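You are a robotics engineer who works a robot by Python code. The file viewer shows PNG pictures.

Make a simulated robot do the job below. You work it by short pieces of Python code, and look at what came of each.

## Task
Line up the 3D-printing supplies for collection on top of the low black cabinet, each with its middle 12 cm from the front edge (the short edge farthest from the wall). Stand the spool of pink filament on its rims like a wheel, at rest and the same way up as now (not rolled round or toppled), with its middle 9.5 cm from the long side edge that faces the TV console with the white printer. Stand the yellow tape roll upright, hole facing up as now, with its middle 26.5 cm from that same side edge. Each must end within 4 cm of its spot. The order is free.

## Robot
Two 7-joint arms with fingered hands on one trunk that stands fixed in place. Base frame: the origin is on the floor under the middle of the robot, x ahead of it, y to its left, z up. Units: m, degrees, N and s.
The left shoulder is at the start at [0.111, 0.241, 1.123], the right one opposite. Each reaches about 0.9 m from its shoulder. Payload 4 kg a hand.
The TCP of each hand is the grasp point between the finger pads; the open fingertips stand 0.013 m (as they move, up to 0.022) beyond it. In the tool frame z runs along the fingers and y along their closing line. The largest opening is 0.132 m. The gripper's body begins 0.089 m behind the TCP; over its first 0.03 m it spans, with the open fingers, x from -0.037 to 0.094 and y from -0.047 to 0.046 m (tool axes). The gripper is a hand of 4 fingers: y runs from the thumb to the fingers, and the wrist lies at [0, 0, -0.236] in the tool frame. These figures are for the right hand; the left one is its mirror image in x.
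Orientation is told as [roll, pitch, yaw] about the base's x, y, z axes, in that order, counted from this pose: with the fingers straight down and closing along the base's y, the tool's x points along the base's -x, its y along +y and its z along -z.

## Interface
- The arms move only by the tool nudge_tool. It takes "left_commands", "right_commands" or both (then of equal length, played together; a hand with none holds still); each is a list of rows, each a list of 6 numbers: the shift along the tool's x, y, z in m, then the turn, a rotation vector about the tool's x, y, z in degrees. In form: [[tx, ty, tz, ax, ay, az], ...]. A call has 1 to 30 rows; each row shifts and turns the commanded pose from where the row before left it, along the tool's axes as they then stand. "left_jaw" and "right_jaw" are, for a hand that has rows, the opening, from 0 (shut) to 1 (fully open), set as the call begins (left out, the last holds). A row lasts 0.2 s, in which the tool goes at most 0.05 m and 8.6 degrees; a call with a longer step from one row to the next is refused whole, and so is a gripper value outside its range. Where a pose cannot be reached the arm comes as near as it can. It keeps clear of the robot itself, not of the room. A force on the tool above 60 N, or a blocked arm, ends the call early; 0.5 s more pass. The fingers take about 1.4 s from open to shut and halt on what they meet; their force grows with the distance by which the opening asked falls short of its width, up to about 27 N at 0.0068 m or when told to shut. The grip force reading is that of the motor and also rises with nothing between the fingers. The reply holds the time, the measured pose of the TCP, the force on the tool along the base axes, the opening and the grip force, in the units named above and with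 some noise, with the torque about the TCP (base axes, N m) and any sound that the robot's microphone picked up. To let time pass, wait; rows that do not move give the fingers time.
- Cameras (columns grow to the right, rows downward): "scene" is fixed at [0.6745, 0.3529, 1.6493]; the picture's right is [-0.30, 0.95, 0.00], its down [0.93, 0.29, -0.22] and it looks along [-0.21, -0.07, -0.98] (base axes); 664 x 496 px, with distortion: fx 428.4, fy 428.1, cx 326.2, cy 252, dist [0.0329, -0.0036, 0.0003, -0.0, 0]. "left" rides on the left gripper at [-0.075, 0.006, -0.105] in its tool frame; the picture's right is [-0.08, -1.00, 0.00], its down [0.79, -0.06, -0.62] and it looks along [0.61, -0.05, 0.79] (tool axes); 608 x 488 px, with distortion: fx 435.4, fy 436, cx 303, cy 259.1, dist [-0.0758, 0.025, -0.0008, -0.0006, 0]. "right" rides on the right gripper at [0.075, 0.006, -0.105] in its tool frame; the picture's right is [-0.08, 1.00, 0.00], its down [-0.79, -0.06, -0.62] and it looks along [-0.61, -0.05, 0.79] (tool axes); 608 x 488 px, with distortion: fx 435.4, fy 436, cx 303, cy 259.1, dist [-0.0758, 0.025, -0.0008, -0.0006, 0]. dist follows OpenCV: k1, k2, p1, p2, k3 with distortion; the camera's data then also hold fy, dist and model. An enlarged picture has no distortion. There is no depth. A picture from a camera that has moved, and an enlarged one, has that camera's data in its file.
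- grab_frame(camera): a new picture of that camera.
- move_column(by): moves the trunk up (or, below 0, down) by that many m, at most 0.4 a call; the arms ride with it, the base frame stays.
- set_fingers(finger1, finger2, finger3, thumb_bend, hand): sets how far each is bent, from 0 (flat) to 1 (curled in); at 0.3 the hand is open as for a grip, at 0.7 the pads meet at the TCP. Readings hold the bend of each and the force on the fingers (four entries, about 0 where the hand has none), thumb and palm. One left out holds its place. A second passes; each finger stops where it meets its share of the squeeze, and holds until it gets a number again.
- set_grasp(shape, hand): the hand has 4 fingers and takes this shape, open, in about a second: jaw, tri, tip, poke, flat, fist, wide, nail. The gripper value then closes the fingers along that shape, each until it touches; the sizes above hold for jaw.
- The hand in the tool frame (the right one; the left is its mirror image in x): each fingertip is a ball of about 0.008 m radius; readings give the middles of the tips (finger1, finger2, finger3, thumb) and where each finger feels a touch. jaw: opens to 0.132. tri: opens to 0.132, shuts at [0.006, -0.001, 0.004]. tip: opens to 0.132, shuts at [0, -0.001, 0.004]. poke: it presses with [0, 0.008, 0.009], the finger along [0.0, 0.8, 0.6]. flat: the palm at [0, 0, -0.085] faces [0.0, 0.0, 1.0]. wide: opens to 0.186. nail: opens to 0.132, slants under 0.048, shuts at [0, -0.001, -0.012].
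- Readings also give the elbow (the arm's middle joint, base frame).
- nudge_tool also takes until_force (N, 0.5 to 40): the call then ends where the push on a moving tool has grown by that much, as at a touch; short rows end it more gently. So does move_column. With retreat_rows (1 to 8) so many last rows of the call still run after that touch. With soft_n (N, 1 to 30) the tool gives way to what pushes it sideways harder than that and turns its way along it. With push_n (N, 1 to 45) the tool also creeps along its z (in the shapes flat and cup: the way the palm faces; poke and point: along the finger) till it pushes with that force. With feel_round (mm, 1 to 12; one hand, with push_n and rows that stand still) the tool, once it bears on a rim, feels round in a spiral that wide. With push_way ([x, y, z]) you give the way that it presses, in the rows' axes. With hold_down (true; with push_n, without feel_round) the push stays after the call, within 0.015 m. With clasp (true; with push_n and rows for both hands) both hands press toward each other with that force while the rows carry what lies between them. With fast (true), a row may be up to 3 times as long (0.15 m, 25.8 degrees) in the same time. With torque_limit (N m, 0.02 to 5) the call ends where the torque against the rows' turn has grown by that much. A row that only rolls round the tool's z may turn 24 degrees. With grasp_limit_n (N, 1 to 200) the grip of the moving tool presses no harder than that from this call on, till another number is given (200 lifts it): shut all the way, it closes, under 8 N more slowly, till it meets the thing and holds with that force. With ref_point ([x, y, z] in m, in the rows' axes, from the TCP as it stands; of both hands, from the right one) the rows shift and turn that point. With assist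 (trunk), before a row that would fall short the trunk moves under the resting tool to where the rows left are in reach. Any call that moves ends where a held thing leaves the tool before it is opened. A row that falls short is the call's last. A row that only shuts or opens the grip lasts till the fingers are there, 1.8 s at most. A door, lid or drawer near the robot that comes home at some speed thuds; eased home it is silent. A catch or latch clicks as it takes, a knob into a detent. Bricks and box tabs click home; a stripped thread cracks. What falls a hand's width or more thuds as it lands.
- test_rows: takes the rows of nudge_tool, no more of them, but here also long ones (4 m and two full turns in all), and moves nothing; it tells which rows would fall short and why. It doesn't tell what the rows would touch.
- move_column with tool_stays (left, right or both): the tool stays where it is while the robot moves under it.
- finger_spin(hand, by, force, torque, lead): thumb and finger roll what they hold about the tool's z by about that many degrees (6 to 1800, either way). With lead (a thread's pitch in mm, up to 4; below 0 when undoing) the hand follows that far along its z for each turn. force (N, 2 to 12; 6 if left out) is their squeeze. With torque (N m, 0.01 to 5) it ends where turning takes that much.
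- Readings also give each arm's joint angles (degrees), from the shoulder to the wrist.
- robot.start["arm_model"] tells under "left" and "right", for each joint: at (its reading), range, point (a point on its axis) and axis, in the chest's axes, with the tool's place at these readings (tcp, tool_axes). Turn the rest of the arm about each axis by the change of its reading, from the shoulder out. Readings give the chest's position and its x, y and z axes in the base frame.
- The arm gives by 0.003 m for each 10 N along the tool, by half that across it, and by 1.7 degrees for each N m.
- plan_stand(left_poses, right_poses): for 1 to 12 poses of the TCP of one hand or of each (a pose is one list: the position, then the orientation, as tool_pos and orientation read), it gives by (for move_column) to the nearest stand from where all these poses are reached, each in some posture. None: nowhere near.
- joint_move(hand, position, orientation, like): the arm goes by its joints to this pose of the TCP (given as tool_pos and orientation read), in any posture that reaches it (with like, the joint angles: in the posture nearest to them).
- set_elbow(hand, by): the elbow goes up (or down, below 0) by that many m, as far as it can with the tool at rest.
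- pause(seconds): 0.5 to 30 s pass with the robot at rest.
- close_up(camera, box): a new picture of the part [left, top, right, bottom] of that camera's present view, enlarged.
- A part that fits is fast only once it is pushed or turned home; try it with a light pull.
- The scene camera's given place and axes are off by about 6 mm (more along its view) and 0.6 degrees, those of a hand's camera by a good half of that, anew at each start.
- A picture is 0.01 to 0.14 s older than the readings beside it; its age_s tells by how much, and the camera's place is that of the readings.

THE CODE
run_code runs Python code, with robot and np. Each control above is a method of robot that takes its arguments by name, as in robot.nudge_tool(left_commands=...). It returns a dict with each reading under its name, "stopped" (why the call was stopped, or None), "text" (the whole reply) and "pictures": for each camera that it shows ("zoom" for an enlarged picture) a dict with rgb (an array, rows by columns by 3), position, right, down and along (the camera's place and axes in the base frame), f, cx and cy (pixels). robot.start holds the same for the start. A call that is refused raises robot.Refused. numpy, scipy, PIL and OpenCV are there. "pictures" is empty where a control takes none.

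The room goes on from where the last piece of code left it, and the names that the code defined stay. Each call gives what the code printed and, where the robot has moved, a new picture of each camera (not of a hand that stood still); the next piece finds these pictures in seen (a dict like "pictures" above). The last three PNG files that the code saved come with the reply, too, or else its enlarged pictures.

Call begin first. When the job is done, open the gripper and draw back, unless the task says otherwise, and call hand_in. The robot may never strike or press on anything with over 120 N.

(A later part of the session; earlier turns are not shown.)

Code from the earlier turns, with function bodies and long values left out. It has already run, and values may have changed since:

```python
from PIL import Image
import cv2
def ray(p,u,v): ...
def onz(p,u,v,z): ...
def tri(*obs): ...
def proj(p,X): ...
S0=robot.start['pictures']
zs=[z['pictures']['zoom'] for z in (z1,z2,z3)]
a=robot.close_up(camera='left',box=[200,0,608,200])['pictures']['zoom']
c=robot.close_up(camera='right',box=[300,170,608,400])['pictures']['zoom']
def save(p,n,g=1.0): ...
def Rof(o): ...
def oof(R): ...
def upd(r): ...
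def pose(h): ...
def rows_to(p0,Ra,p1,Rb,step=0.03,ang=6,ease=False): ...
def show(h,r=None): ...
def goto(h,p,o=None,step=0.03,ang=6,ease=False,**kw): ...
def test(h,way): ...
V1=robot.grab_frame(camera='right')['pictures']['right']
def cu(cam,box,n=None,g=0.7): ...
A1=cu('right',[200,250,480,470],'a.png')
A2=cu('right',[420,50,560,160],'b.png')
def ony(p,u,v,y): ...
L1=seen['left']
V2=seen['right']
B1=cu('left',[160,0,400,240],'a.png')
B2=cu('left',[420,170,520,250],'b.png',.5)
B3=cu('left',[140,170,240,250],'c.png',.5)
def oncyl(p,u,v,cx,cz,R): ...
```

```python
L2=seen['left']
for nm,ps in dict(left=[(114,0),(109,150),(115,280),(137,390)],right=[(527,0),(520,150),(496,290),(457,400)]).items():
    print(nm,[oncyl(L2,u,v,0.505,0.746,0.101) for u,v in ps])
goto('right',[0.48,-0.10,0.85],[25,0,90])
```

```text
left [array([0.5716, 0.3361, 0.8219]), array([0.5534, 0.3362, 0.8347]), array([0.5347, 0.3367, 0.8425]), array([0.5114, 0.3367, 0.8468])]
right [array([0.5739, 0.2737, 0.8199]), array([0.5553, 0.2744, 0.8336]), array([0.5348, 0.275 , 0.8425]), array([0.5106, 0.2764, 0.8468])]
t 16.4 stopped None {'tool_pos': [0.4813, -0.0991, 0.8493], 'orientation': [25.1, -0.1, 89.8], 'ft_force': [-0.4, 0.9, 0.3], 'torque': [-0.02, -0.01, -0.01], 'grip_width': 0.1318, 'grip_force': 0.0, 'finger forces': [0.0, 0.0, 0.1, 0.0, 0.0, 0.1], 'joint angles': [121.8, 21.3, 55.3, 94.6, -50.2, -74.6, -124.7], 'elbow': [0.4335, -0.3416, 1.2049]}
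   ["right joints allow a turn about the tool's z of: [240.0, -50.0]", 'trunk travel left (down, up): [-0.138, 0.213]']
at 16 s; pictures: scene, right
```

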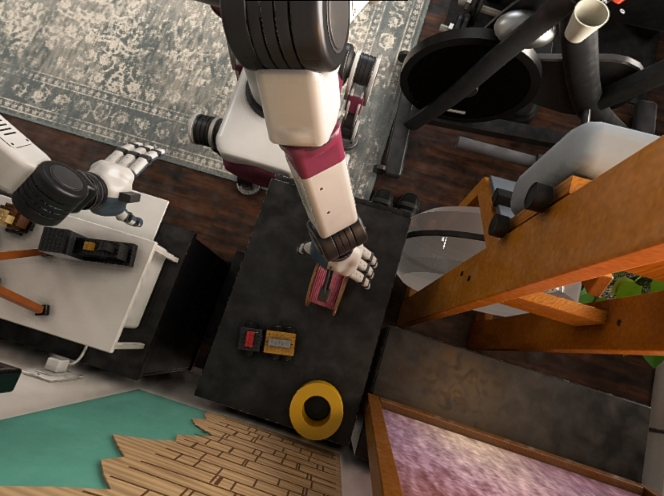

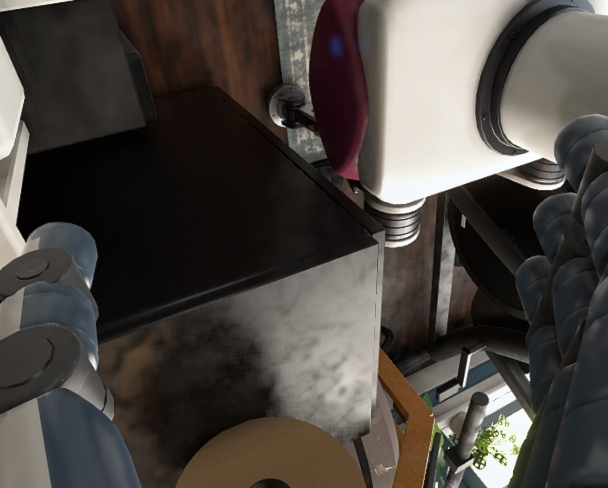

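```python
goto('right',[0.48,-0.08,0.86],[0,-25,90])
V3=robot.grab_frame(camera='right')['pictures']['right']; save(V3,'a.png',.8)
goto('left',[0.505,0.3062,0.79],[0,0,-2.0])
Z=[0,0,0,0,0,0]
r=upd(robot.nudge_tool(left_commands=[Z]*3,left_jaw=0.62)); show('left')
r=upd(robot.nudge_tool(left_commands=[Z]*8,left_jaw=0.0,grasp_limit_n=5)); show('left')
```

```text
t 17.9 stopped None {'tool_pos': [0.4788, -0.0818, 0.8611], 'orientation': [-0.1, -24.9, 90.1], 'ft_force': [0.4, -0.1, -0.1], 'torque': [0.04, -0.04, 0.01], 'grip_width': 0.1318, 'grip_force': 0.1, 'finger forces': [0.0, 0.1, 0.0, 0.1, 0.0, 0.0], 'joint angles': [127.4, 40.4, 52.9, 121.6, -74.6, -39.5, -112.5], 'elbow': [0.3732, -0.443, 1.2154]}
   ["right joints allow a turn about the tool's z of: [360.0, -60.0]", 'trunk travel left (down, up): [-0.138, 0.213]']
t 18.4 stopped None {'tool_pos': [0.5053, 0.3073, 0.7912], 'orientation': [-0.1, 0.1, -2.2], 'ft_force': [0.5, -0.4, -0.3], 'torque': [0.01, 0.0, 0.0], 'grip_width': 0.1319, 'grip_force': 0.0, 'finger forces': [0.1, 0.1, 0.1, 0.1, 0.0, 0.0], 'joint angles': [142.6, -4.1, -14.5, 114.0, 41.5, -21.1, 42.1], 'elbow': [0.3978, 0.223, 1.3148]}
   ["left joints allow a turn about the tool's z of: [310.0, -70.0]", 'trunk travel left (down, up): [-0.138, 0.213]']
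t 20.3 stopped None {'tool_pos': [0.5052, 0.3074, 0.7911], 'orientation': [-0.1, 0.2, -2.1], 'ft_force': [0.1, -0.5, 0.1], 'torque': [-0.01, -0.01, -0.02], 'grip_width': 0.0811, 'grip_force': 0.1, 'finger forces': [0.0, 0.1, 0.0, 0.0, 0.0, 0.0], 'joint angles': [142.6, -4.1, -14.5, 114.0, 41.5, -21.2, 42.1], 'elbow': [0.3978, 0.223, 1.3148]}
   ["left joints allow a turn about the tool's z of: [310.0, -70.0]", 'trunk travel left (down, up): [-0.138, 0.213]']
t 23.1 stopped None {'tool_pos': [0.5056, 0.3071, 0.7889], 'orientation': [-0.1, 0.2, -2.1], 'ft_force': [0.3, 2.5, 1.0], 'torque': [0.01, 0.03, 0.0], 'grip_width': 0.0603, 'grip_force': 5.1, 'finger forces': [1.9, 2.0, 1.8, 0.0, 3.6, 0.1], 'joint angles': [142.5, -4.1, -14.6, 114.0, 41.5, -21.2, 42.1], 'elbow': [0.3978, 0.223, 1.3148]}
   ["left joints allow a turn about the tool's z of: [310.0, -70.0]", 'trunk travel left (down, up): [-0.138, 0.213]']
at 23 s; pictures: scene, right, left, a.png
```

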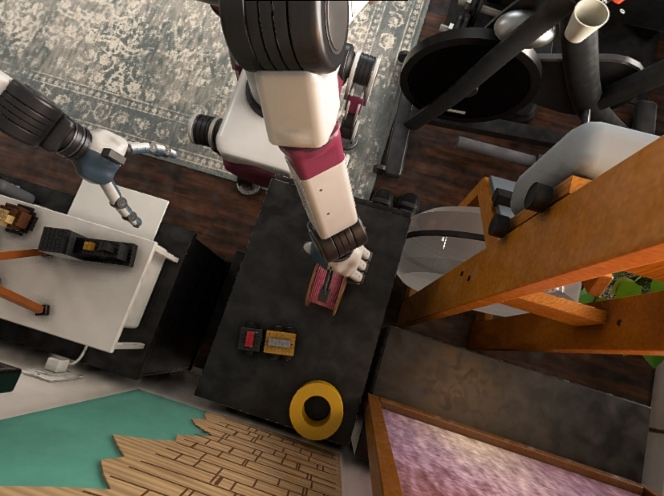

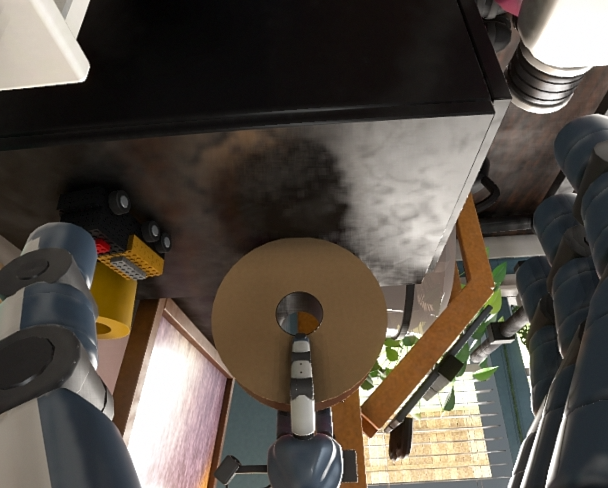

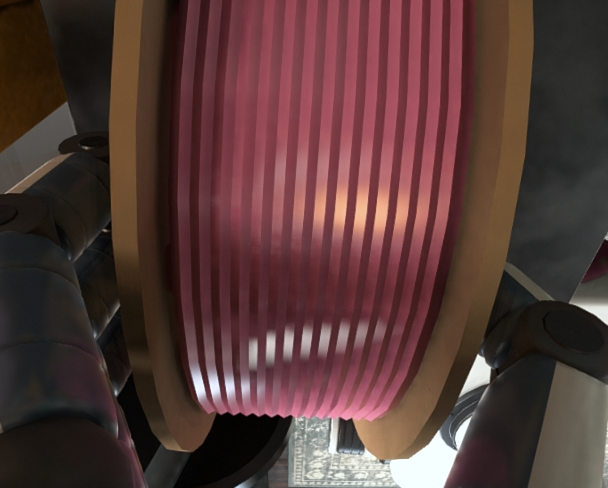

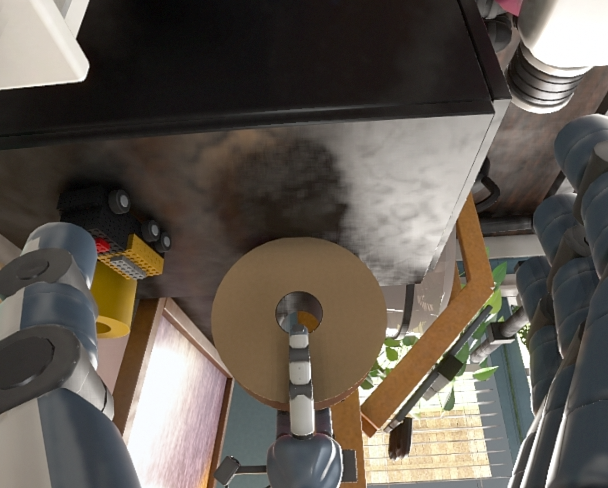

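```python
r=upd(robot.nudge_tool(left_commands=[Z]*5,left_jaw=0.0,grasp_limit_n=200)); show('left'); print(r['left_fingertips'])
G0=pose('left'); L3=robot.grab_frame(camera='left')['pictures']['left']
r=upd(robot.nudge_tool(left_commands=[[0,0,-0.003,0,0,0]]*8+[Z]*3)); show('left'); print(r['left_fingertips'])
V4=robot.grab_frame(camera='right')['pictures']['right']; save(V4,'a.png',.8)
```

```text
t 24.8 stopped None {'tool_pos': [0.5051, 0.3065, 0.7892], 'orientation': [0.2, 0.3, -2.3], 'ft_force': [1.2, 2.0, 0.1], 'torque': [0.07, 0.0, -0.02], 'grip_width': 0.0582, 'grip_force': 27.4, 'finger forces': [9.2, 9.2, 9.0, 0.0, 25.3, 0.0], 'joint angles': [142.6, -4.3, -14.4, 114.2, 41.6, -21.0, 42.2], 'elbow': [0.3967, 0.2249, 1.3171]}
   ["left joints allow a turn about the tool's z of: [310.0, -70.0]", 'trunk travel left (down, up): [-0.138, 0.213]']
[[-0.0238, 0.0376, 0.0048], [0.0, 0.0384, 0.0048], [0.0231, 0.0393, 0.005], [0.0003, -0.0383, 0.0032]]
t 27.1 stopped None {'tool_pos': [0.5066, 0.3069, 0.8131], 'orientation': [-0.1, 0.2, -2.2], 'ft_force': [0.7, 0.4, -11.1], 'torque': [-0.02, 0.04, -0.04], 'grip_width': 0.0582, 'grip_force': 26.9, 'finger forces': [9.0, 8.9, 8.8, 0.0, 26.7, 0.0], 'joint angles': [146.0, -5.8, -15.8, 115.1, 40.6, -24.4, 43.2], 'elbow': [0.3876, 0.2126, 1.3311]}
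   ["left joints allow a turn about the tool's z of: [310.0, -60.0]", 'trunk travel left (down, up): [-0.138, 0.213]']
[[-0.0238, 0.0376, 0.0048], [0.0, 0.0384, 0.0048], [0.0231, 0.0393, 0.005], [0.0003, -0.0383, 0.0032]]
at 27 s; pictures: scene, left, a.png
```

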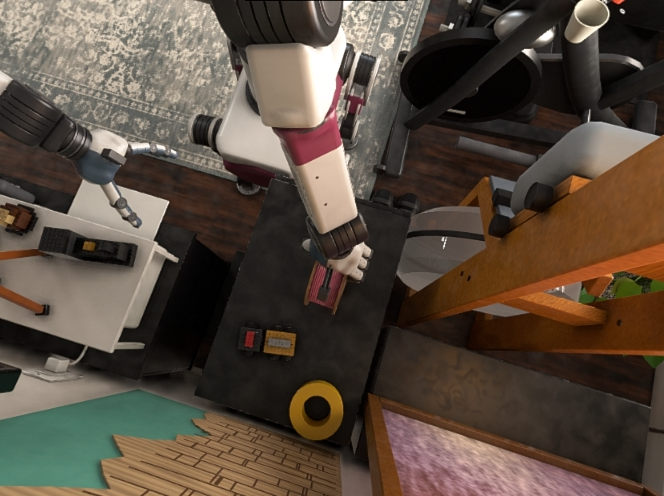

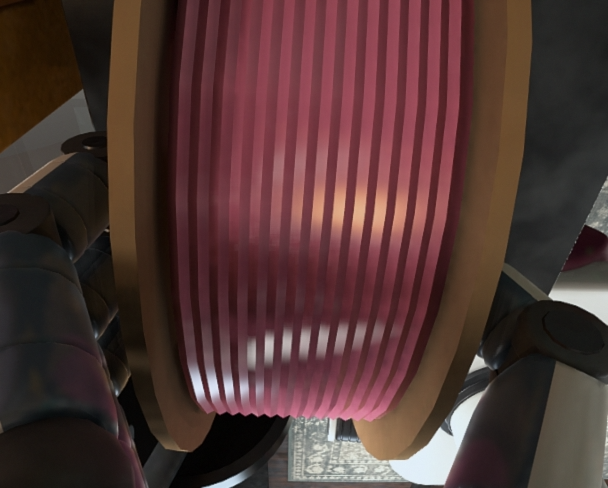

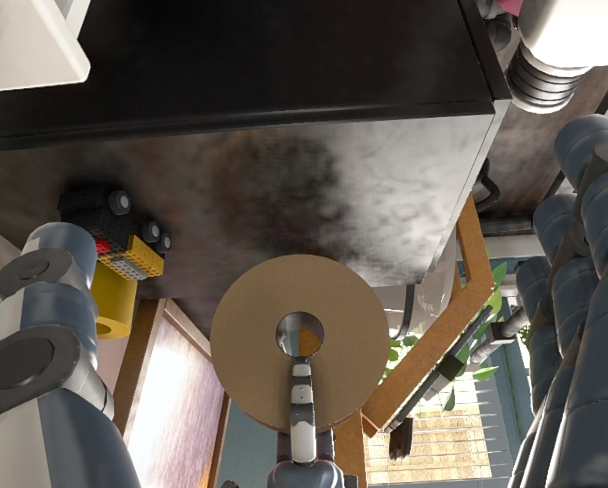

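```python
goto('right',[0.46,-0.11,0.86],[0,-25,90])
t=test('left',[([0.441,0.179,0.815],[0,0.2,-1]),([0.441,0.179,0.785],[0,0.2,-1]),([0.441,0.179,0.93],[0,0.2,-1])])
if 'every row' in t['text']:
    goto('left',[0.441,0.179,0.815],[0,0.2,-1],step=0.012,ease=True)
```

```text
t 28.0 stopped None {'tool_pos': [0.4599, -0.1105, 0.8592], 'orientation': [-0.1, -25.3, 90.2], 'ft_force': [1.0, 1.1, -0.9], 'torque': [-0.04, 0.0, -0.04], 'grip_width': 0.1318, 'grip_force': 0.1, 'finger forces': [0.0, 0.0, 0.0, 0.1, 0.1, 0.1], 'joint angles': [128.7, 47.0, 51.1, 126.4, -77.0, -40.2, -113.7], 'elbow': [0.3493, -0.4741, 1.2115]}
   ["right joints allow a turn about the tool's z of: [360.0, -60.0]", 'trunk travel left (down, up): [-0.138, 0.213]']
5 every row is in reach
left fingertips at the last pose, as now bent (base frame): [[0.462, 0.216, 0.926], [0.439, 0.216, 0.926], [0.416, 0.218, 0.926], [0.438, 0.141, 0.928]]
t 33.1 stopped None {'tool_pos': [0.4398, 0.1772, 0.8157], 'orientation': [0.1, 0.1, -0.8], 'ft_force': [-0.7, 0.0, -10.6], 'torque': [0.0, -0.01, 0.01], 'grip_width': 0.0582, 'grip_force': 26.6, 'finger forces': [8.9, 9.1, 8.9, 0.0, 26.8, 0.1], 'joint angles': [153.8, -15.3, 3.9, 128.6, 43.4, -13.3, 59.5], 'elbow': [0.3474, 0.1483, 1.3556]}
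   ["left joints allow a turn about the tool's z of: [340.0, 0.0]", 'trunk travel left (down, up): [-0.138, 0.213]']
at 33 s; pictures: scene, right, left
```

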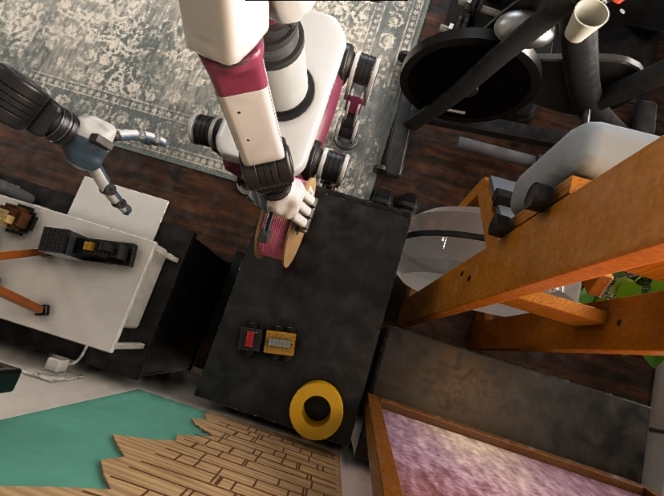

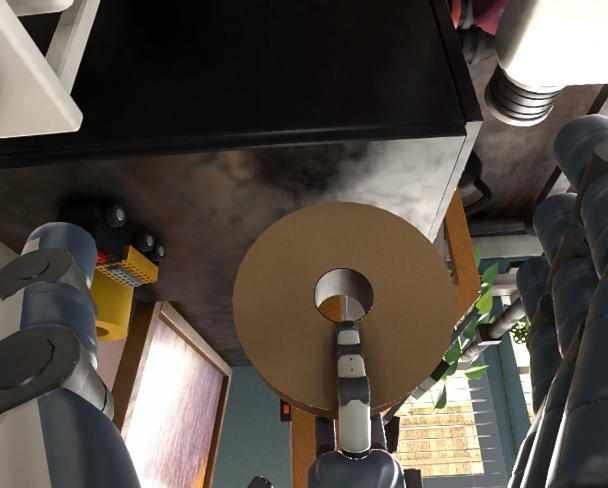

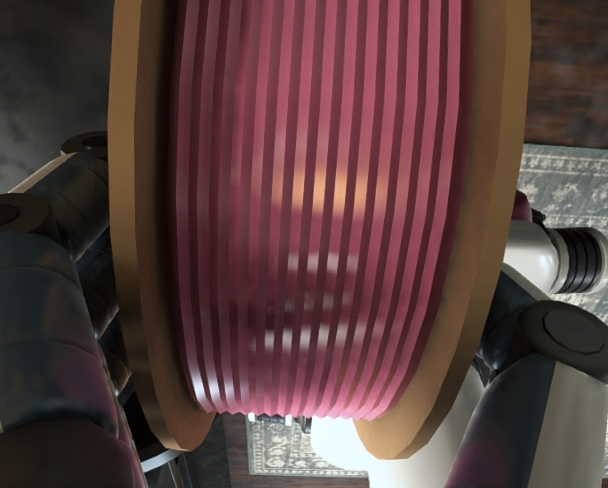

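```python
goto('left',[0.441,0.179,0.797],[0.1,0.2,-0.8],step=0.004)
for i in range(14):
    r=upd(robot.nudge_tool(left_commands=[[0,0,0.001,0,0,0],Z,Z,Z]))
    print(r['left_tool_pos'],r['left_orientation'],r['left_ft_force'],r['left_torque'],r['stopped'])
    if r['left_ft_force'][2]>-1.5: break
```

```text
t 35.1 stopped None {'tool_pos': [0.4387, 0.1795, 0.7976], 'orientation': [0.1, 0.1, -0.8], 'ft_force': [-1.2, 0.3, -11.0], 'torque': [0.02, 0.02, -0.01], 'grip_width': 0.0582, 'grip_force': 26.1, 'finger forces': [8.9, 9.0, 8.9, 0.0, 26.8, 0.0], 'joint angles': [150.4, -13.6, 4.2, 128.0, 43.6, -10.0, 58.6], 'elbow': [0.3629, 0.158, 1.3456]}
   ["left joints allow a turn about the tool's z of: [340.0, -20.0]", 'trunk travel left (down, up): [-0.138, 0.213]']
[0.4405, 0.1795, 0.7976] [0.1, 0.1, -0.8] [-0.8, 0.3, -10.2] [-0.02, 0.0, 0.01] None
[0.4412, 0.1799, 0.7964] [0.1, 0.1, -0.8] [-0.1, 0.0, -11.0] [0.02, 0.03, 0.03] None
[0.4425, 0.1806, 0.7939] [0.1, 0.1, -0.8] [0.4, -0.5, -9.8] [-0.02, -0.01, -0.01] None
[0.4404, 0.1808, 0.7924] [0.1, 0.1, -0.8] [-0.4, 0.3, -10.4] [0.03, 0.0, 0.01] None
[0.442, 0.1798, 0.7953] [0.2, 0.1, -0.8] [0.2, -0.7, -0.5] [0.03, 0.01, -0.01] None
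at 40 s; pictures: scene, left
```

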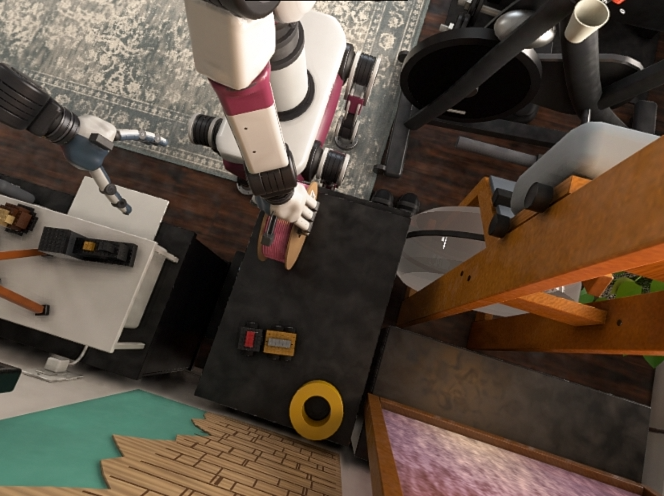

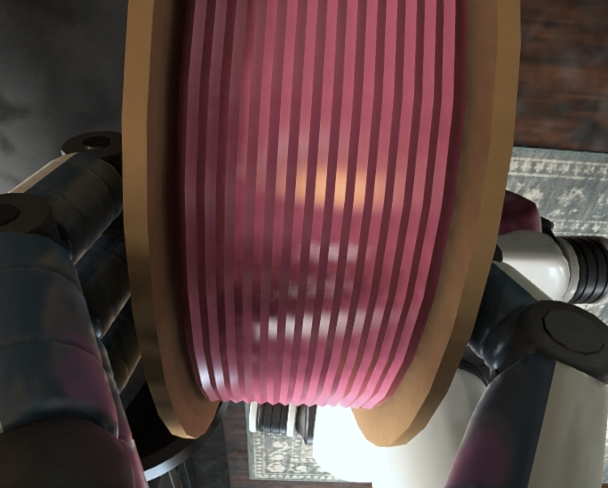

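```python
print(r['text'])
r=upd(robot.pause(seconds=1)); show('left')
V5=robot.grab_frame(camera='right')['pictures']['right']; save(V5,'a.png',.7)
cu('right',[220,150,480,420],'b.png')
```

```text
time: 39.6
left_tool_pos: [0.442, 0.1798, 0.7953]
left_orientation: [0.2, 0.1, -0.8]
left_ft_force: [0.2, -0.7, -0.5]
left_mean force: [0.05, -1.04, -2.0]
left_torque: [0.03, 0.01, -0.01]
left_grip_width: 0.0576
left_grip_force: 26.3
left_shape: jaw
left_bend: [0.52, 0.52, 0.52, 0.53]
left_finger forces: [10.2, 9.1, 8.6, 0.1, 28.9, 0.0]
left_fingertips: [[-0.0238, 0.0376, 0.0048], [-0.0004, 0.0381, 0.006], [0.0234, 0.0382, 0.0053], [0.0003, -0.0375, 0.0027]]
left_touch: [[-0.0224, 0.0324, 0.0052], [0.0002, 0.0323, 0.0065], [0.0232, 0.0324, 0.0049], [-0.0003, -0.0318, 0.0026]]
left_joint angles: [149.7, -13.4, 4.1, 127.7, 43.5, -9.5, 58.4]
left_elbow: [0.3676, 0.1592, 1.3369]
right_tool_pos: [0.4598, -0.1104, 0.8593]
right_orientation: [-0.1, -25.3, 90.1]
right_ft_force: [-0.6, -0.5, 0.3]
right_mean force: [0.08, -0.36, 0.07]
right_torque: [0.0, -0.01, -0.01]
right_grip_width: 0.1318
right_grip_force: 0.2
right_shape: jaw
right_bend: [0.3, 0.3, 0.3, 0.3]
right_finger forces: [0.0, 0.0, 0.0, 0.0, 0.0, 0.0]
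right_fingertips: [[0.0235, 0.0744, 0.0044], [0.0, 0.0735, 0.0044], [-0.0231, 0.0737, 0.0048], [-0.0001, -0.0741, 0.004]]
right_joint angles: [128.7, 46.9, 51.2, 126.3, -76.7, -40.4, -113.9]
right_elbow: [0.3463, -0.4755, 1.2105]
left joints allow a turn about the tool's z of: [340.0, -20.0]
trunk travel left (down, up): [-0.138, 0.213]
chest position: [0.0917, -0.0007, 1.126]
chest axes: [[0.9707, 0.0, -0.2402], [0.0, 1.0, 0.0001], [0.2402, -0.0001, 0.9707]]
t 40.6 stopped None {'tool_pos': [0.4416, 0.1798, 0.7955], 'orientation': [0.2, 0.1, -0.8], 'ft_force': [0.8, -1.5, -0.4], 'torque': [0.06, -0.01, -0.01], 'grip_width': 0.0576, 'grip_force': 26.9, 'finger forces': [10.0, 8.9, 8.7, 0.1, 29.0, 0.0], 'joint angles': [149.7, -13.4, 4.1, 127.8, 43.5, -9.5, 58.4], 'elbow': [0.3676, 0.1592, 1.3369]}
   ['trunk travel left (down, up): [-0.138, 0.213]']
at 41 s; pictures: scene, a.png, b.png
```

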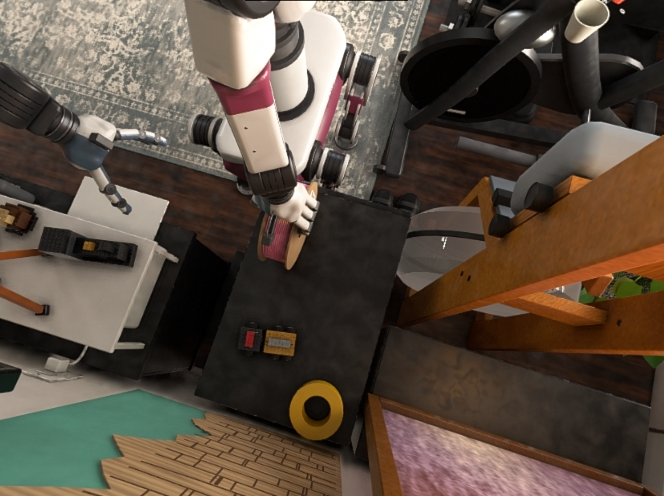

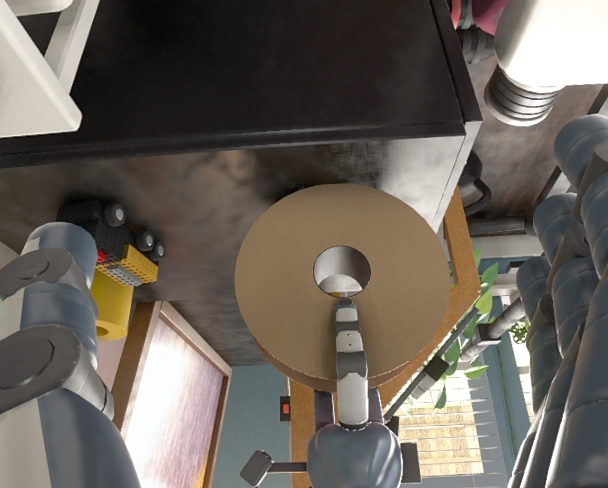

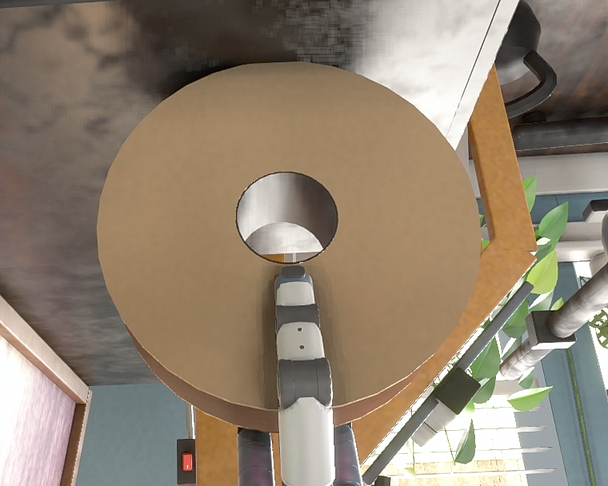

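```python
r=upd(robot.nudge_tool(left_commands=[Z]*5,grasp_limit_n=6)); show('left')
r=upd(robot.nudge_tool(left_commands=[Z]*5,grasp_limit_n=2)); show('left')
r=upd(robot.nudge_tool(left_commands=[Z]*4,left_jaw=0.52)); show('left')
def hub(p,guess,win=45):
    return None
P1=cu('right',[220,150,480,420],'a.png')
r=upd(robot.pause(seconds=1.5)); show('left')
P2=cu('right',[220,150,480,420],'b.png')
```

```text
t 42.0 stopped None {'tool_pos': [0.4416, 0.1803, 0.7958], 'orientation': [0.0, 0.1, -0.8], 'ft_force': [-0.8, 1.2, 0.0], 'torque': [-0.04, 0.03, 0.04], 'grip_width': 0.0594, 'grip_force': 6.3, 'finger forces': [2.7, 2.6, 2.6, 0.1, 6.9, 0.0], 'joint angles': [149.8, -13.0, 4.1, 127.8, 43.5, -9.5, 58.3], 'elbow': [0.3665, 0.1611, 1.3395]}
   ["left joints allow a turn about the tool's z of: [340.0, -20.0]", 'trunk travel left (down, up): [-0.138, 0.213]']
t 43.5 stopped None {'tool_pos': [0.4388, 0.1804, 0.7959], 'orientation': [0.0, 0.0, -0.8], 'ft_force': [0.0, 0.1, 1.6], 'torque': [-0.01, 0.0, 0.0], 'grip_width': 0.0604, 'grip_force': 2.3, 'finger forces': [1.7, 1.2, 1.3, 0.1, 3.6, 0.0], 'joint angles': [149.8, -13.2, 4.1, 127.8, 43.5, -9.6, 58.3], 'elbow': [0.3672, 0.1603, 1.3396]}
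   ["left joints allow a turn about the tool's z of: [340.0, -20.0]", 'trunk travel left (down, up): [-0.138, 0.213]']
t 46.0 stopped None {'tool_pos': [0.4403, 0.1818, 0.7971], 'orientation': [0.1, 0.0, -0.8], 'ft_force': [-0.1, -1.1, -0.2], 'torque': [-0.01, 0.0, -0.01], 'grip_width': 0.0686, 'grip_force': 0.0, 'finger forces': [0.0, 0.0, 0.0, 0.0, 0.1, 0.0], 'joint angles': [150.2, -13.3, 4.0, 127.9, 43.5, -9.9, 58.4], 'elbow': [0.3626, 0.1599, 1.3401]}
   ["left joints allow a turn about the tool's z of: [340.0, -20.0]", 'trunk travel left (down, up): [-0.137, 0.214]']
t 47.5 stopped None {'tool_pos': [0.4403, 0.1818, 0.7972], 'orientation': [0.1, 0.0, -0.8], 'ft_force': [-0.5, -1.5, -1.0], 'torque': [0.02, 0.01, 0.04], 'grip_width': 0.0686, 'grip_force': 0.0, 'finger forces': [0.0, 0.0, 0.0, 0.1, 0.1, 0.0], 'joint angles': [150.2, -13.3, 4.0, 127.9, 43.5, -9.9, 58.4], 'elbow': [0.3626, 0.1599, 1.3401]}
   ['trunk travel left (down, up): [-0.137, 0.214]']
at 48 s; pictures: scene, left, a.png, b.png
```

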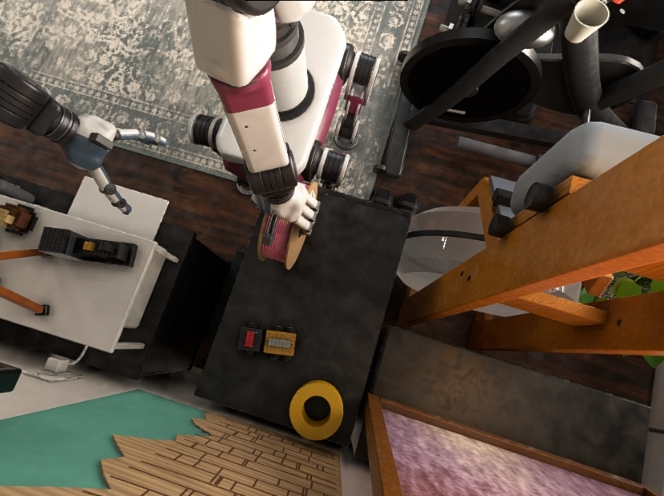

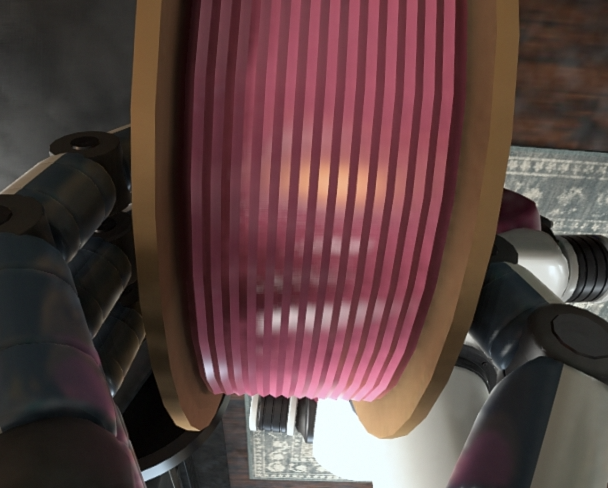

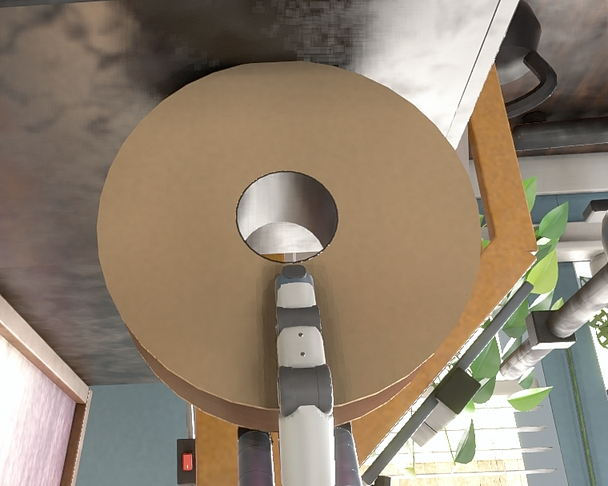

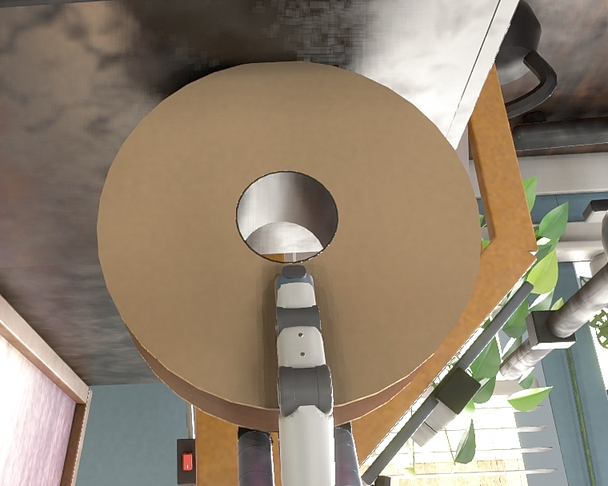

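```python
r=upd(robot.nudge_tool(left_commands=[Z]*5,left_jaw=1.0,grasp_limit_n=200)); show('left')
test('left',[([0.441,0.180,0.91],[0,0,-0.8]),([0.56,0.30,0.92],[0,0,0])])
goto('left',[0.441,0.180,0.905],[0,0,-0.8],step=0.015)
goto('left',[0.56,0.29,0.92],[0,0,0],step=0.02)
P3=cu('right',[220,150,480,420],'a.png')
```

```text
t 49.5 stopped None {'tool_pos': [0.4403, 0.1818, 0.7972], 'orientation': [0.1, 0.0, -0.8], 'ft_force': [-0.2, 0.7, 0.2], 'torque': [0.04, -0.02, -0.02], 'grip_width': 0.1314, 'grip_force': 0.0, 'finger forces': [0.1, 0.0, 0.0, 0.0, 0.0, 0.1], 'joint angles': [150.2, -13.3, 4.0, 127.9, 43.5, -9.9, 58.4], 'elbow': [0.3626, 0.1599, 1.3401]}
   ["left joints allow a turn about the tool's z of: [340.0, -20.0]", 'trunk travel left (down, up): [-0.137, 0.214]']
4 every row is in reach
left fingertips at the last pose, as now bent (base frame): [[0.584, 0.372, 0.909], [0.561, 0.372, 0.909], [0.538, 0.372, 0.909], [0.56, 0.222, 0.911]]
t 51.6 stopped None {'tool_pos': [0.4407, 0.1788, 0.9], 'orientation': [0.1, 0.0, -0.8], 'ft_force': [0.2, -0.1, -0.3], 'torque': [0.01, -0.01, 0.02], 'grip_width': 0.1314, 'grip_force': 0.1, 'finger forces': [0.1, 0.1, 0.0, 0.0, 0.0, 0.0], 'joint angles': [169.0, -14.4, 4.4, 130.1, 26.3, -25.9, 75.5], 'elbow': [0.2775, 0.1534, 1.4133]}
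   ["left joints allow a turn about the tool's z of: [330.0, 0.0]", 'trunk travel left (down, up): [-0.137, 0.214]']
t 53.9 stopped None {'tool_pos': [0.5596, 0.2894, 0.9198], 'orientation': [-0.2, 0.2, -0.2], 'ft_force': [0.2, 0.3, 0.1], 'torque': [-0.02, 0.0, -0.02], 'grip_width': 0.1314, 'grip_force': 0.2, 'finger forces': [0.0, 0.1, 0.0, 0.1, 0.0, 0.1], 'joint angles': [156.9, -3.9, -11.6, 104.5, 15.7, -40.8, 70.5], 'elbow': [0.3433, 0.2256, 1.3767]}
   ["left joints allow a turn about the tool's z of: [300.0, -60.0]", 'trunk travel left (down, up): [-0.137, 0.214]']
at 54 s; pictures: scene, left, a.png
```

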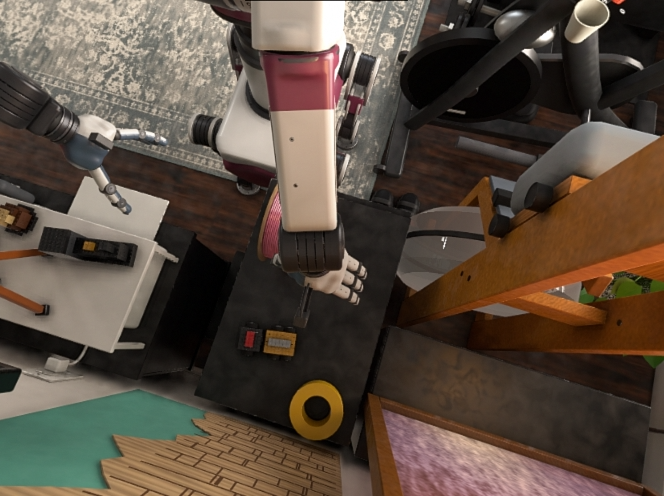

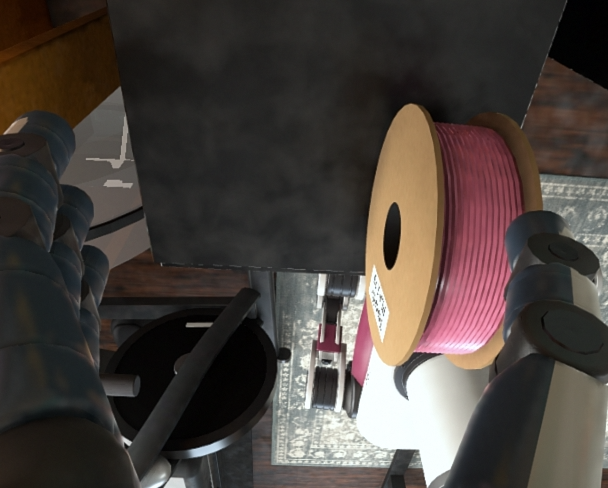

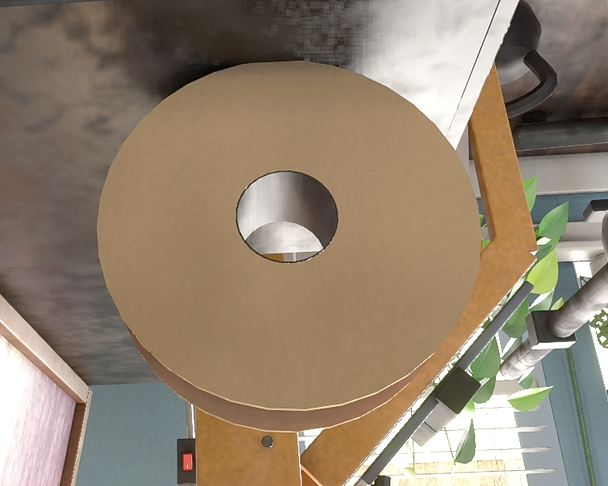

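```python
print('wall pic',tri((zs[0],49,380),(S0['right'],237,383)),tri((zs[0],137,431),(c,153,437)))
test('left',[([0.70,0.33,0.86],[0,-50,0])])
goto('left',[0.70,0.33,0.86],[0,-50,0],step=0.02,ang=4)
```

```text
wall pic (array([ 0.8776, -0.0198,  0.6711]), [0.0108, 0.0108]) (array([0.8959, 0.1335, 0.6815]), [0.0067, 0.0067])
2 every row is in reach
left fingertips at the last pose, as now bent (base frame): [[0.72, 0.404, 0.874], [0.705, 0.404, 0.857], [0.69, 0.404, 0.839], [0.704, 0.254, 0.857]]
t 57.2 stopped None {'tool_pos': [0.7013, 0.3303, 0.8603], 'orientation': [0.1, -50.0, -0.2], 'ft_force': [-1.2, 0.5, 0.3], 'torque': [0.01, 0.0, -0.01], 'grip_width': 0.1314, 'grip_force': 0.1, 'finger forces': [0.0, 0.0, 0.0, 0.0, 0.0, 0.1], 'joint angles': [141.4, 29.0, 7.7, 109.1, 3.1, 30.0, 57.3], 'elbow': [0.3697, 0.4039, 1.2838]}
   ["left joints allow a turn about the tool's z of: [140.0, -190.0]", 'trunk travel left (down, up): [-0.137, 0.214]']
at 57 s; pictures: scene, left
```

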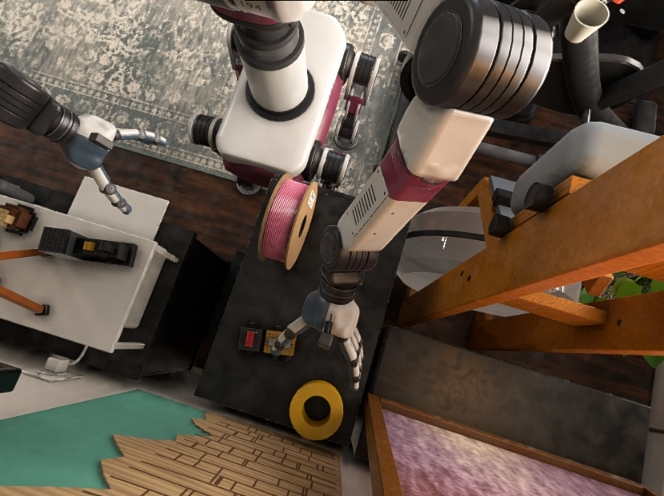

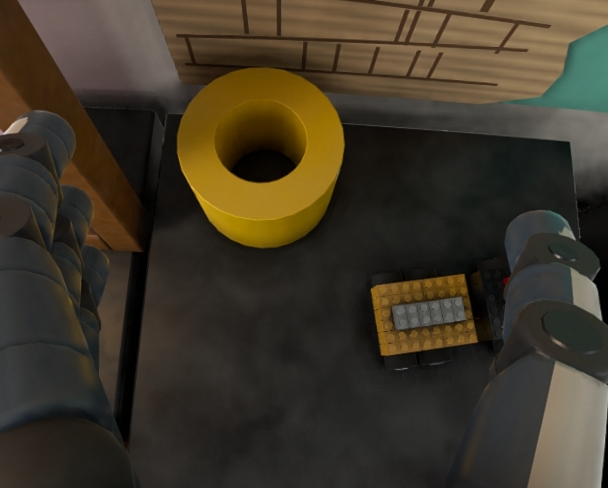

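```python
L4=seen['left']
T=cu('left',[160,50,380,260],'a.png',.8)
hsv=cv2.cvtColor(T['rgb'],cv2.COLOR_RGB2HSV)
m=((hsv[...,0]>15)&(hsv[...,0]<35)&(hsv[...,1]>190)&(hsv[...,2]>50)).astype(np.uint8)
m=cv2.morphologyEx(m,cv2.MORPH_OPEN,np.ones((5,5),np.uint8))
cs,_=cv2.findContours(m,cv2.RETR_EXTERNAL,cv2.CHAIN_APPROX_NONE); C=max(cs,key=cv2.contourArea)[:,0]
im=T['rgb'].copy(); im[C[:,1],C[:,0]]=[255,0,0]; Image.fromarray(im).save('b.png')
def circ(P):
    s=np.linalg.lstsq(np.c_[2*P,np.ones(len(P))],(P**2).sum(1),rcond=None)[0]; rr=np.sqrt(s[2]+s[0]**2+s[1]**2); return s[:2],rr,np.std(np.linalg.norm(P-s[:2],axis=1))
top=C[C[:,1]<230][::5]; bot=C[C[:,1]>390][::3]
for z in (0.64,0.645,0.65): print('bot',z,circ(np.array([onz(T,u,v,z)[:2] for u,v in bot])))
for z in (0.70,0.71,0.72,0.73,0.74): print('top',z,circ(np.array([onz(T,u,v,z)[:2] for u,v in top])),'scene',onz(zs[2],313,232,z),np.linalg.norm(onz(zs[2],179,232,z)-onz(zs[2],448,232,z))/2)
print('back corners',onz(L4,570,142,.645),onz(L4,166,114,.645),'left edge',onz(L4,130,450,.645))
print('frame',onz(L4,143,252,.645),onz(L4,143,252,.63))
print('truck',[onz(L4,u,v,.69) for u,v in [(371,285),(380,355)]])
```

```text
bot 0.64 (array([0.8053, 0.3545]), np.float64(0.05496058730039499), np.float64(0.00023454624955024454))
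bot 0.645 (array([0.8033, 0.3542]), np.float64(0.05416243761552509), np.float64(0.00023114011754979343))
bot 0.65 (array([0.8013, 0.354 ]), np.float64(0.05336428793065154), np.float64(0.00022773398554935896))
top 0.7 (array([0.8144, 0.3561]), np.float64(0.0586906520255106), np.float64(0.00030053362453870056)) scene [0.8024 0.3715 0.7   ] 0.055890702127535476
top 0.71 (array([0.8093, 0.3554]), np.float64(0.056626260466397266), np.float64(0.0002899626212133856)) scene [0.8011 0.3713 0.71  ] 0.05530194512629735
top 0.72 (array([0.8042, 0.3547]), np.float64(0.054561868907284115), np.float64(0.00027939161788806936)) scene [0.7997 0.3711 0.72  ] 0.05471318812505919
top 0.73 (array([0.7991, 0.354 ]), np.float64(0.05249747734817408), np.float64(0.0002688206145627507)) scene [0.7984 0.3709 0.73  ] 0.05412443112382111
top 0.74 (array([0.794 , 0.3533]), np.float64(0.05043308578907057), np.float64(0.0002582496112374423)) scene [0.797  0.3707 0.74  ] 0.05353567412258294
back corners [0.865  0.0822 0.645 ] [0.8601 0.4429 0.645 ] left edge [0.5912 0.4391 0.645 ]
frame [0.7392 0.4465 0.645 ] [0.7423 0.4514 0.63  ]
truck [array([0.7166, 0.2741, 0.69  ]), array([0.6694, 0.2669, 0.69  ])]
at 57 s; pictures: a.png, b.png
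```

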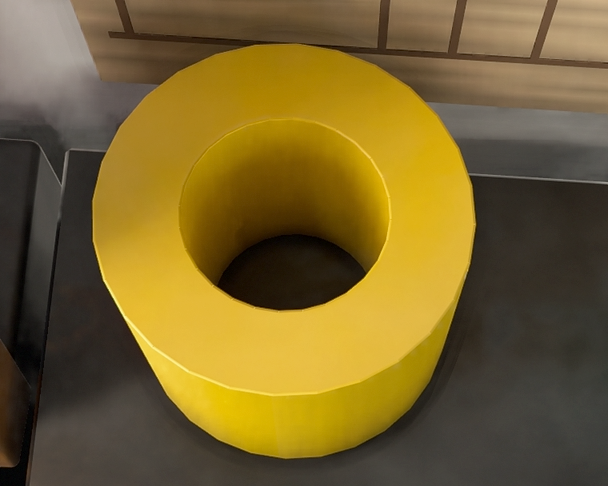

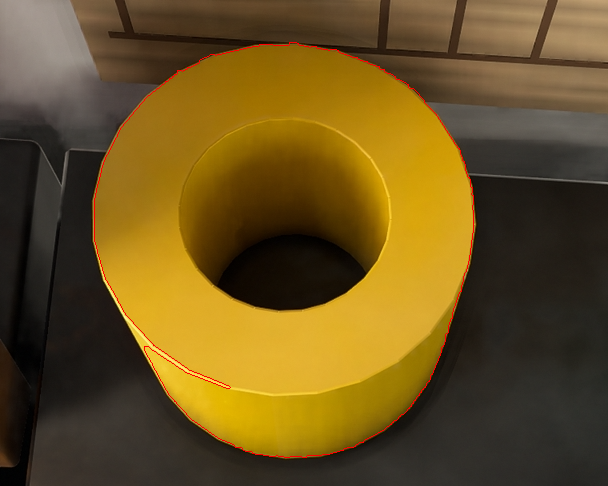

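```python
goto('right',[0.50,-0.08,0.92],[0,-55,80])
V6=robot.grab_frame(camera='right')['pictures']['right']
```

```text
t 58.8 stopped None {'tool_pos': [0.5001, -0.0808, 0.9187], 'orientation': [0.1, -54.7, 79.8], 'ft_force': [0.0, 0.1, -0.2], 'torque': [-0.04, 0.0, 0.0], 'grip_width': 0.1318, 'grip_force': 0.0, 'finger forces': [0.0, 0.1, 0.1, 0.0, 0.0, 0.0], 'joint angles': [116.1, 60.4, 63.1, 124.4, -58.7, -23.9, -133.0], 'elbow': [0.3037, -0.5283, 1.1476]}
   ["right joints allow a turn about the tool's z of: [360.0, -50.0]", 'trunk travel left (down, up): [-0.137, 0.214]']
at 59 s; pictures: scene, right
```

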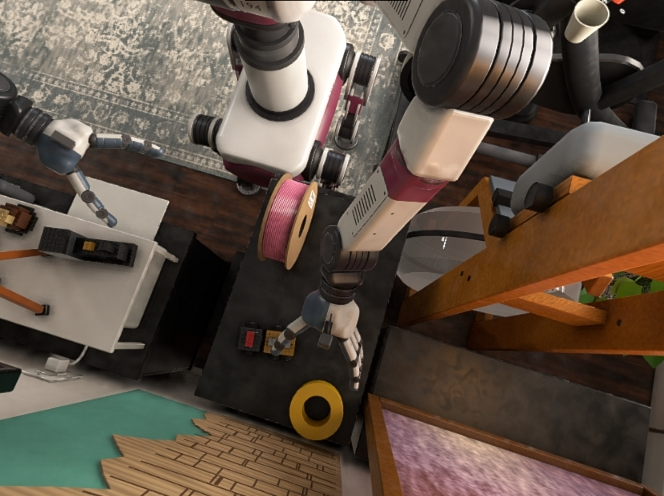

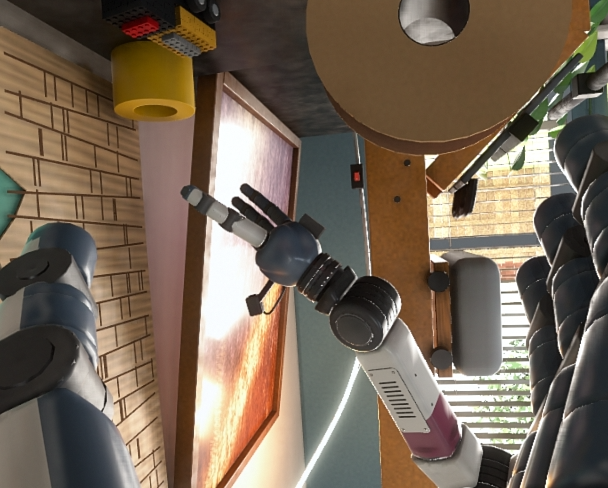

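```python
def plane(p,q1,q2):
    o,r1=ray(p,*q1);_,r2=ray(p,*q2);n=np.cross(r1,r2);return o,n/np.linalg.norm(n)
def hit(pl,p,u,v):
    o,r=ray(p,u,v);return o+r*((pl[0]-o)@pl[1])/(r@pl[1])
Sn=seen['scene']
pf=plane(V6,(218,75),(192,480))
print('frame front edge (scene)',[hit(pf,Sn,u,v) for u,v in [(368,395),(374,440),(382,495)]])
print('frame (left cam)',[hit(pf,L4,u,v) for u,v in [(143,252),(143,205),(20,0),(88,251),(0,110)]])
print('knobs',tri((V6,440,280),(Sn,500,226)),tri((V6,442,358),(Sn,538,196)))
pe=plane(V6,(424,160),(440,440)); pe2=plane(V6,(366,160),(385,470))
print('post near edge',[hit(pe,Sn,u,v) for u,v in [(410,295),(530,220),(664,152)]])
print('post far edge',[hit(pe2,Sn,u,v) for u,v in [(402,323),(540,285),(664,240)]])
print('grey',tri((V6,498,262),(Sn,515,185)),tri((V6,498,372),(Sn,598,124)))
print('ledge',tri((V6,432,197),(Sn,488,178)))
```

```text
frame front edge (scene) [array([0.7465, 0.4788, 0.5873]), array([0.7891, 0.4706, 0.8972]), array([0.8155, 0.4667, 1.0849])]
frame (left cam) [array([0.74  , 0.4477, 0.6412]), array([0.7411, 0.4124, 0.7601]), array([0.7599, 0.4136, 0.8811]), array([0.7714, 0.5674, 0.4743]), array([0.7776, 0.4813, 0.7865])]
knobs (array([0.4118, 0.5559, 1.0005]), [0.0018, 0.0018]) (array([0.4135, 0.5508, 1.1337]), [0.001, 0.001])
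post near edge [array([0.4325, 0.5603, 0.2671]), array([0.4219, 0.5708, 1.0727]), array([0.418 , 0.5895, 1.287 ])]
post far edge [array([0.5282, 0.5568, 0.2825]), array([0.5218, 0.5809, 1.1213]), array([0.5194, 0.5732, 1.3278])]
grey (array([0.3185, 0.5718, 0.9737]), [0.0069, 0.0069]) (array([0.3174, 0.5866, 1.1692]), [0.0027, 0.0027])
ledge (array([0.3586, 0.5428, 0.891 ]), [0.0658, 0.0658])
at 59 s; pictures: none, as the robot has not moved
```

```python
test('left',[([0.775,0.352,0.775],[0,-33,0]),([0.804,0.353,0.695],[0,-33,0]),([0.80,0.353,0.73],[0,-33,0]),([0.74,0.355,0.75],[0,-33,0]),([0.441,0.348,0.75],[0,-33,0]),([0.441,0.348,0.69],[0,-33,0])])
goto('left',[0.775,0.352,0.775],[0,-33,0],step=0.015,ang=3)
save(robot.grab_frame(camera='right')['pictures']['right'],'a.png',.8)
```

```text
9 every row is in reach
left fingertips at the last pose, as now bent (base frame): [[0.463, 0.421, 0.697], [0.444, 0.421, 0.685], [0.424, 0.421, 0.672], [0.444, 0.271, 0.686]]
t 60.9 stopped None {'tool_pos': [0.7762, 0.3528, 0.7743], 'orientation': [-0.4, -33.1, 0.5], 'ft_force': [-0.2, -0.5, -0.1], 'torque': [0.03, 0.02, 0.02], 'grip_width': 0.1314, 'grip_force': 0.0, 'finger forces': [0.0, 0.1, 0.0, 0.0, 0.1, 0.1], 'joint angles': [123.8, 15.5, 2.4, 72.7, 14.4, -4.9, 60.4], 'elbow': [0.4337, 0.3302, 1.204]}
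   ["left joints allow a turn about the tool's z of: [310.0, -160.0]", 'trunk travel left (down, up): [-0.137, 0.214]']
at 61 s; pictures: scene, left, a.png
```

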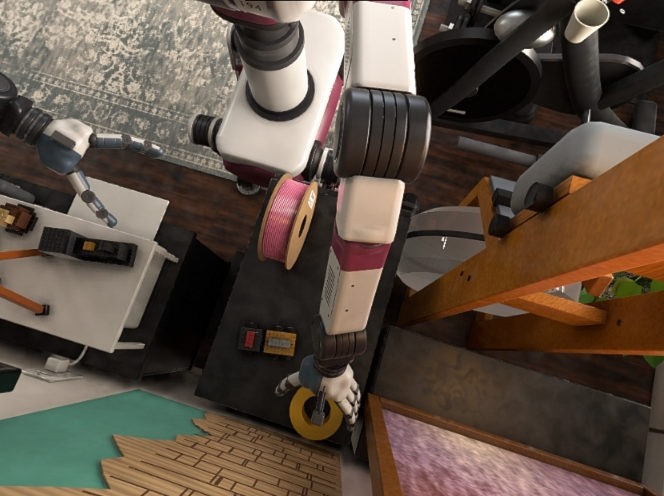

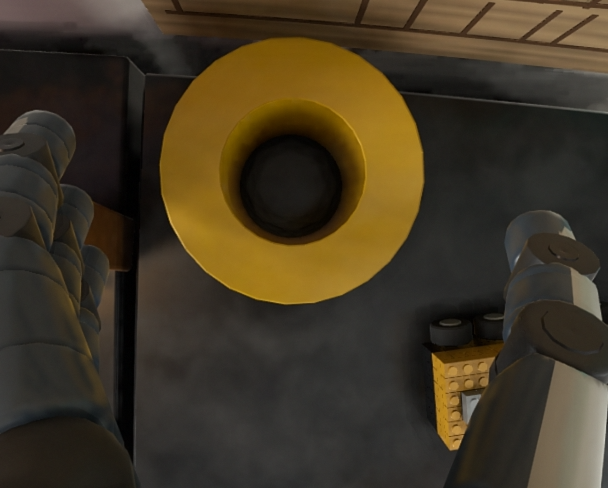

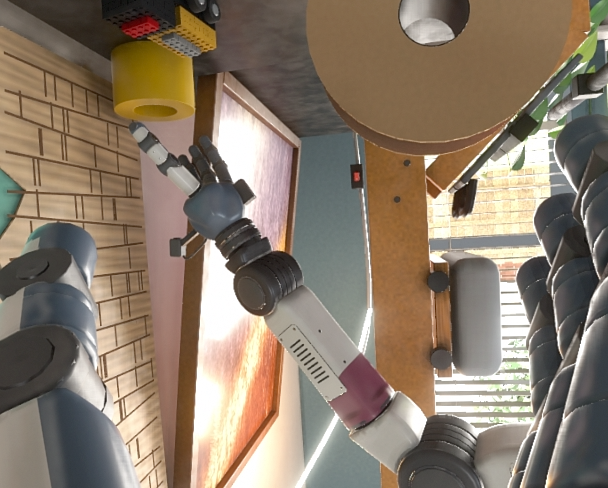

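```python
L5=seen['left']
def ymask(p):
    hsv=cv2.cvtColor(p['rgb'],cv2.COLOR_RGB2HSV)
    m=((hsv[...,0]>15)&(hsv[...,0]<35)&(hsv[...,1]>170)&(hsv[...,2]>50)).astype(np.uint8)
    m=cv2.morphologyEx(m,cv2.MORPH_OPEN,np.ones((5,5),np.uint8))
    cs,_=cv2.findContours(m,cv2.RETR_EXTERNAL,cv2.CHAIN_APPROX_NONE); return max(cs,key=cv2.contourArea)[:,0]
C=ymask(L5)
for z in (0.715,0.72,0.725): print(z,circ(np.array([onz(L5,u,v,z)[:2] for u,v in C[::6]])))
print('frame',tri((L5,131,270),(L4,143,252)))
print('cab BL',tri((L5,145,74),(L4,166,114)))
```

```text
0.715 (array([0.803, 0.355]), np.float64(0.05632618577954317), np.float64(0.00031492612660900294))
0.72 (array([0.8025, 0.3551]), np.float64(0.05482174705680516), np.float64(0.0003065146381846157))
0.725 (array([0.8019, 0.3552]), np.float64(0.05331730833406635), np.float64(0.0002981031497602246))
frame (array([0.7437, 0.4533, 0.6232]), [0.0003, 0.0003])
cab BL (array([0.8601, 0.4427, 0.6451]), [0.0002, 0.0002])
at 61 s; pictures: none, as the robot has not moved
```

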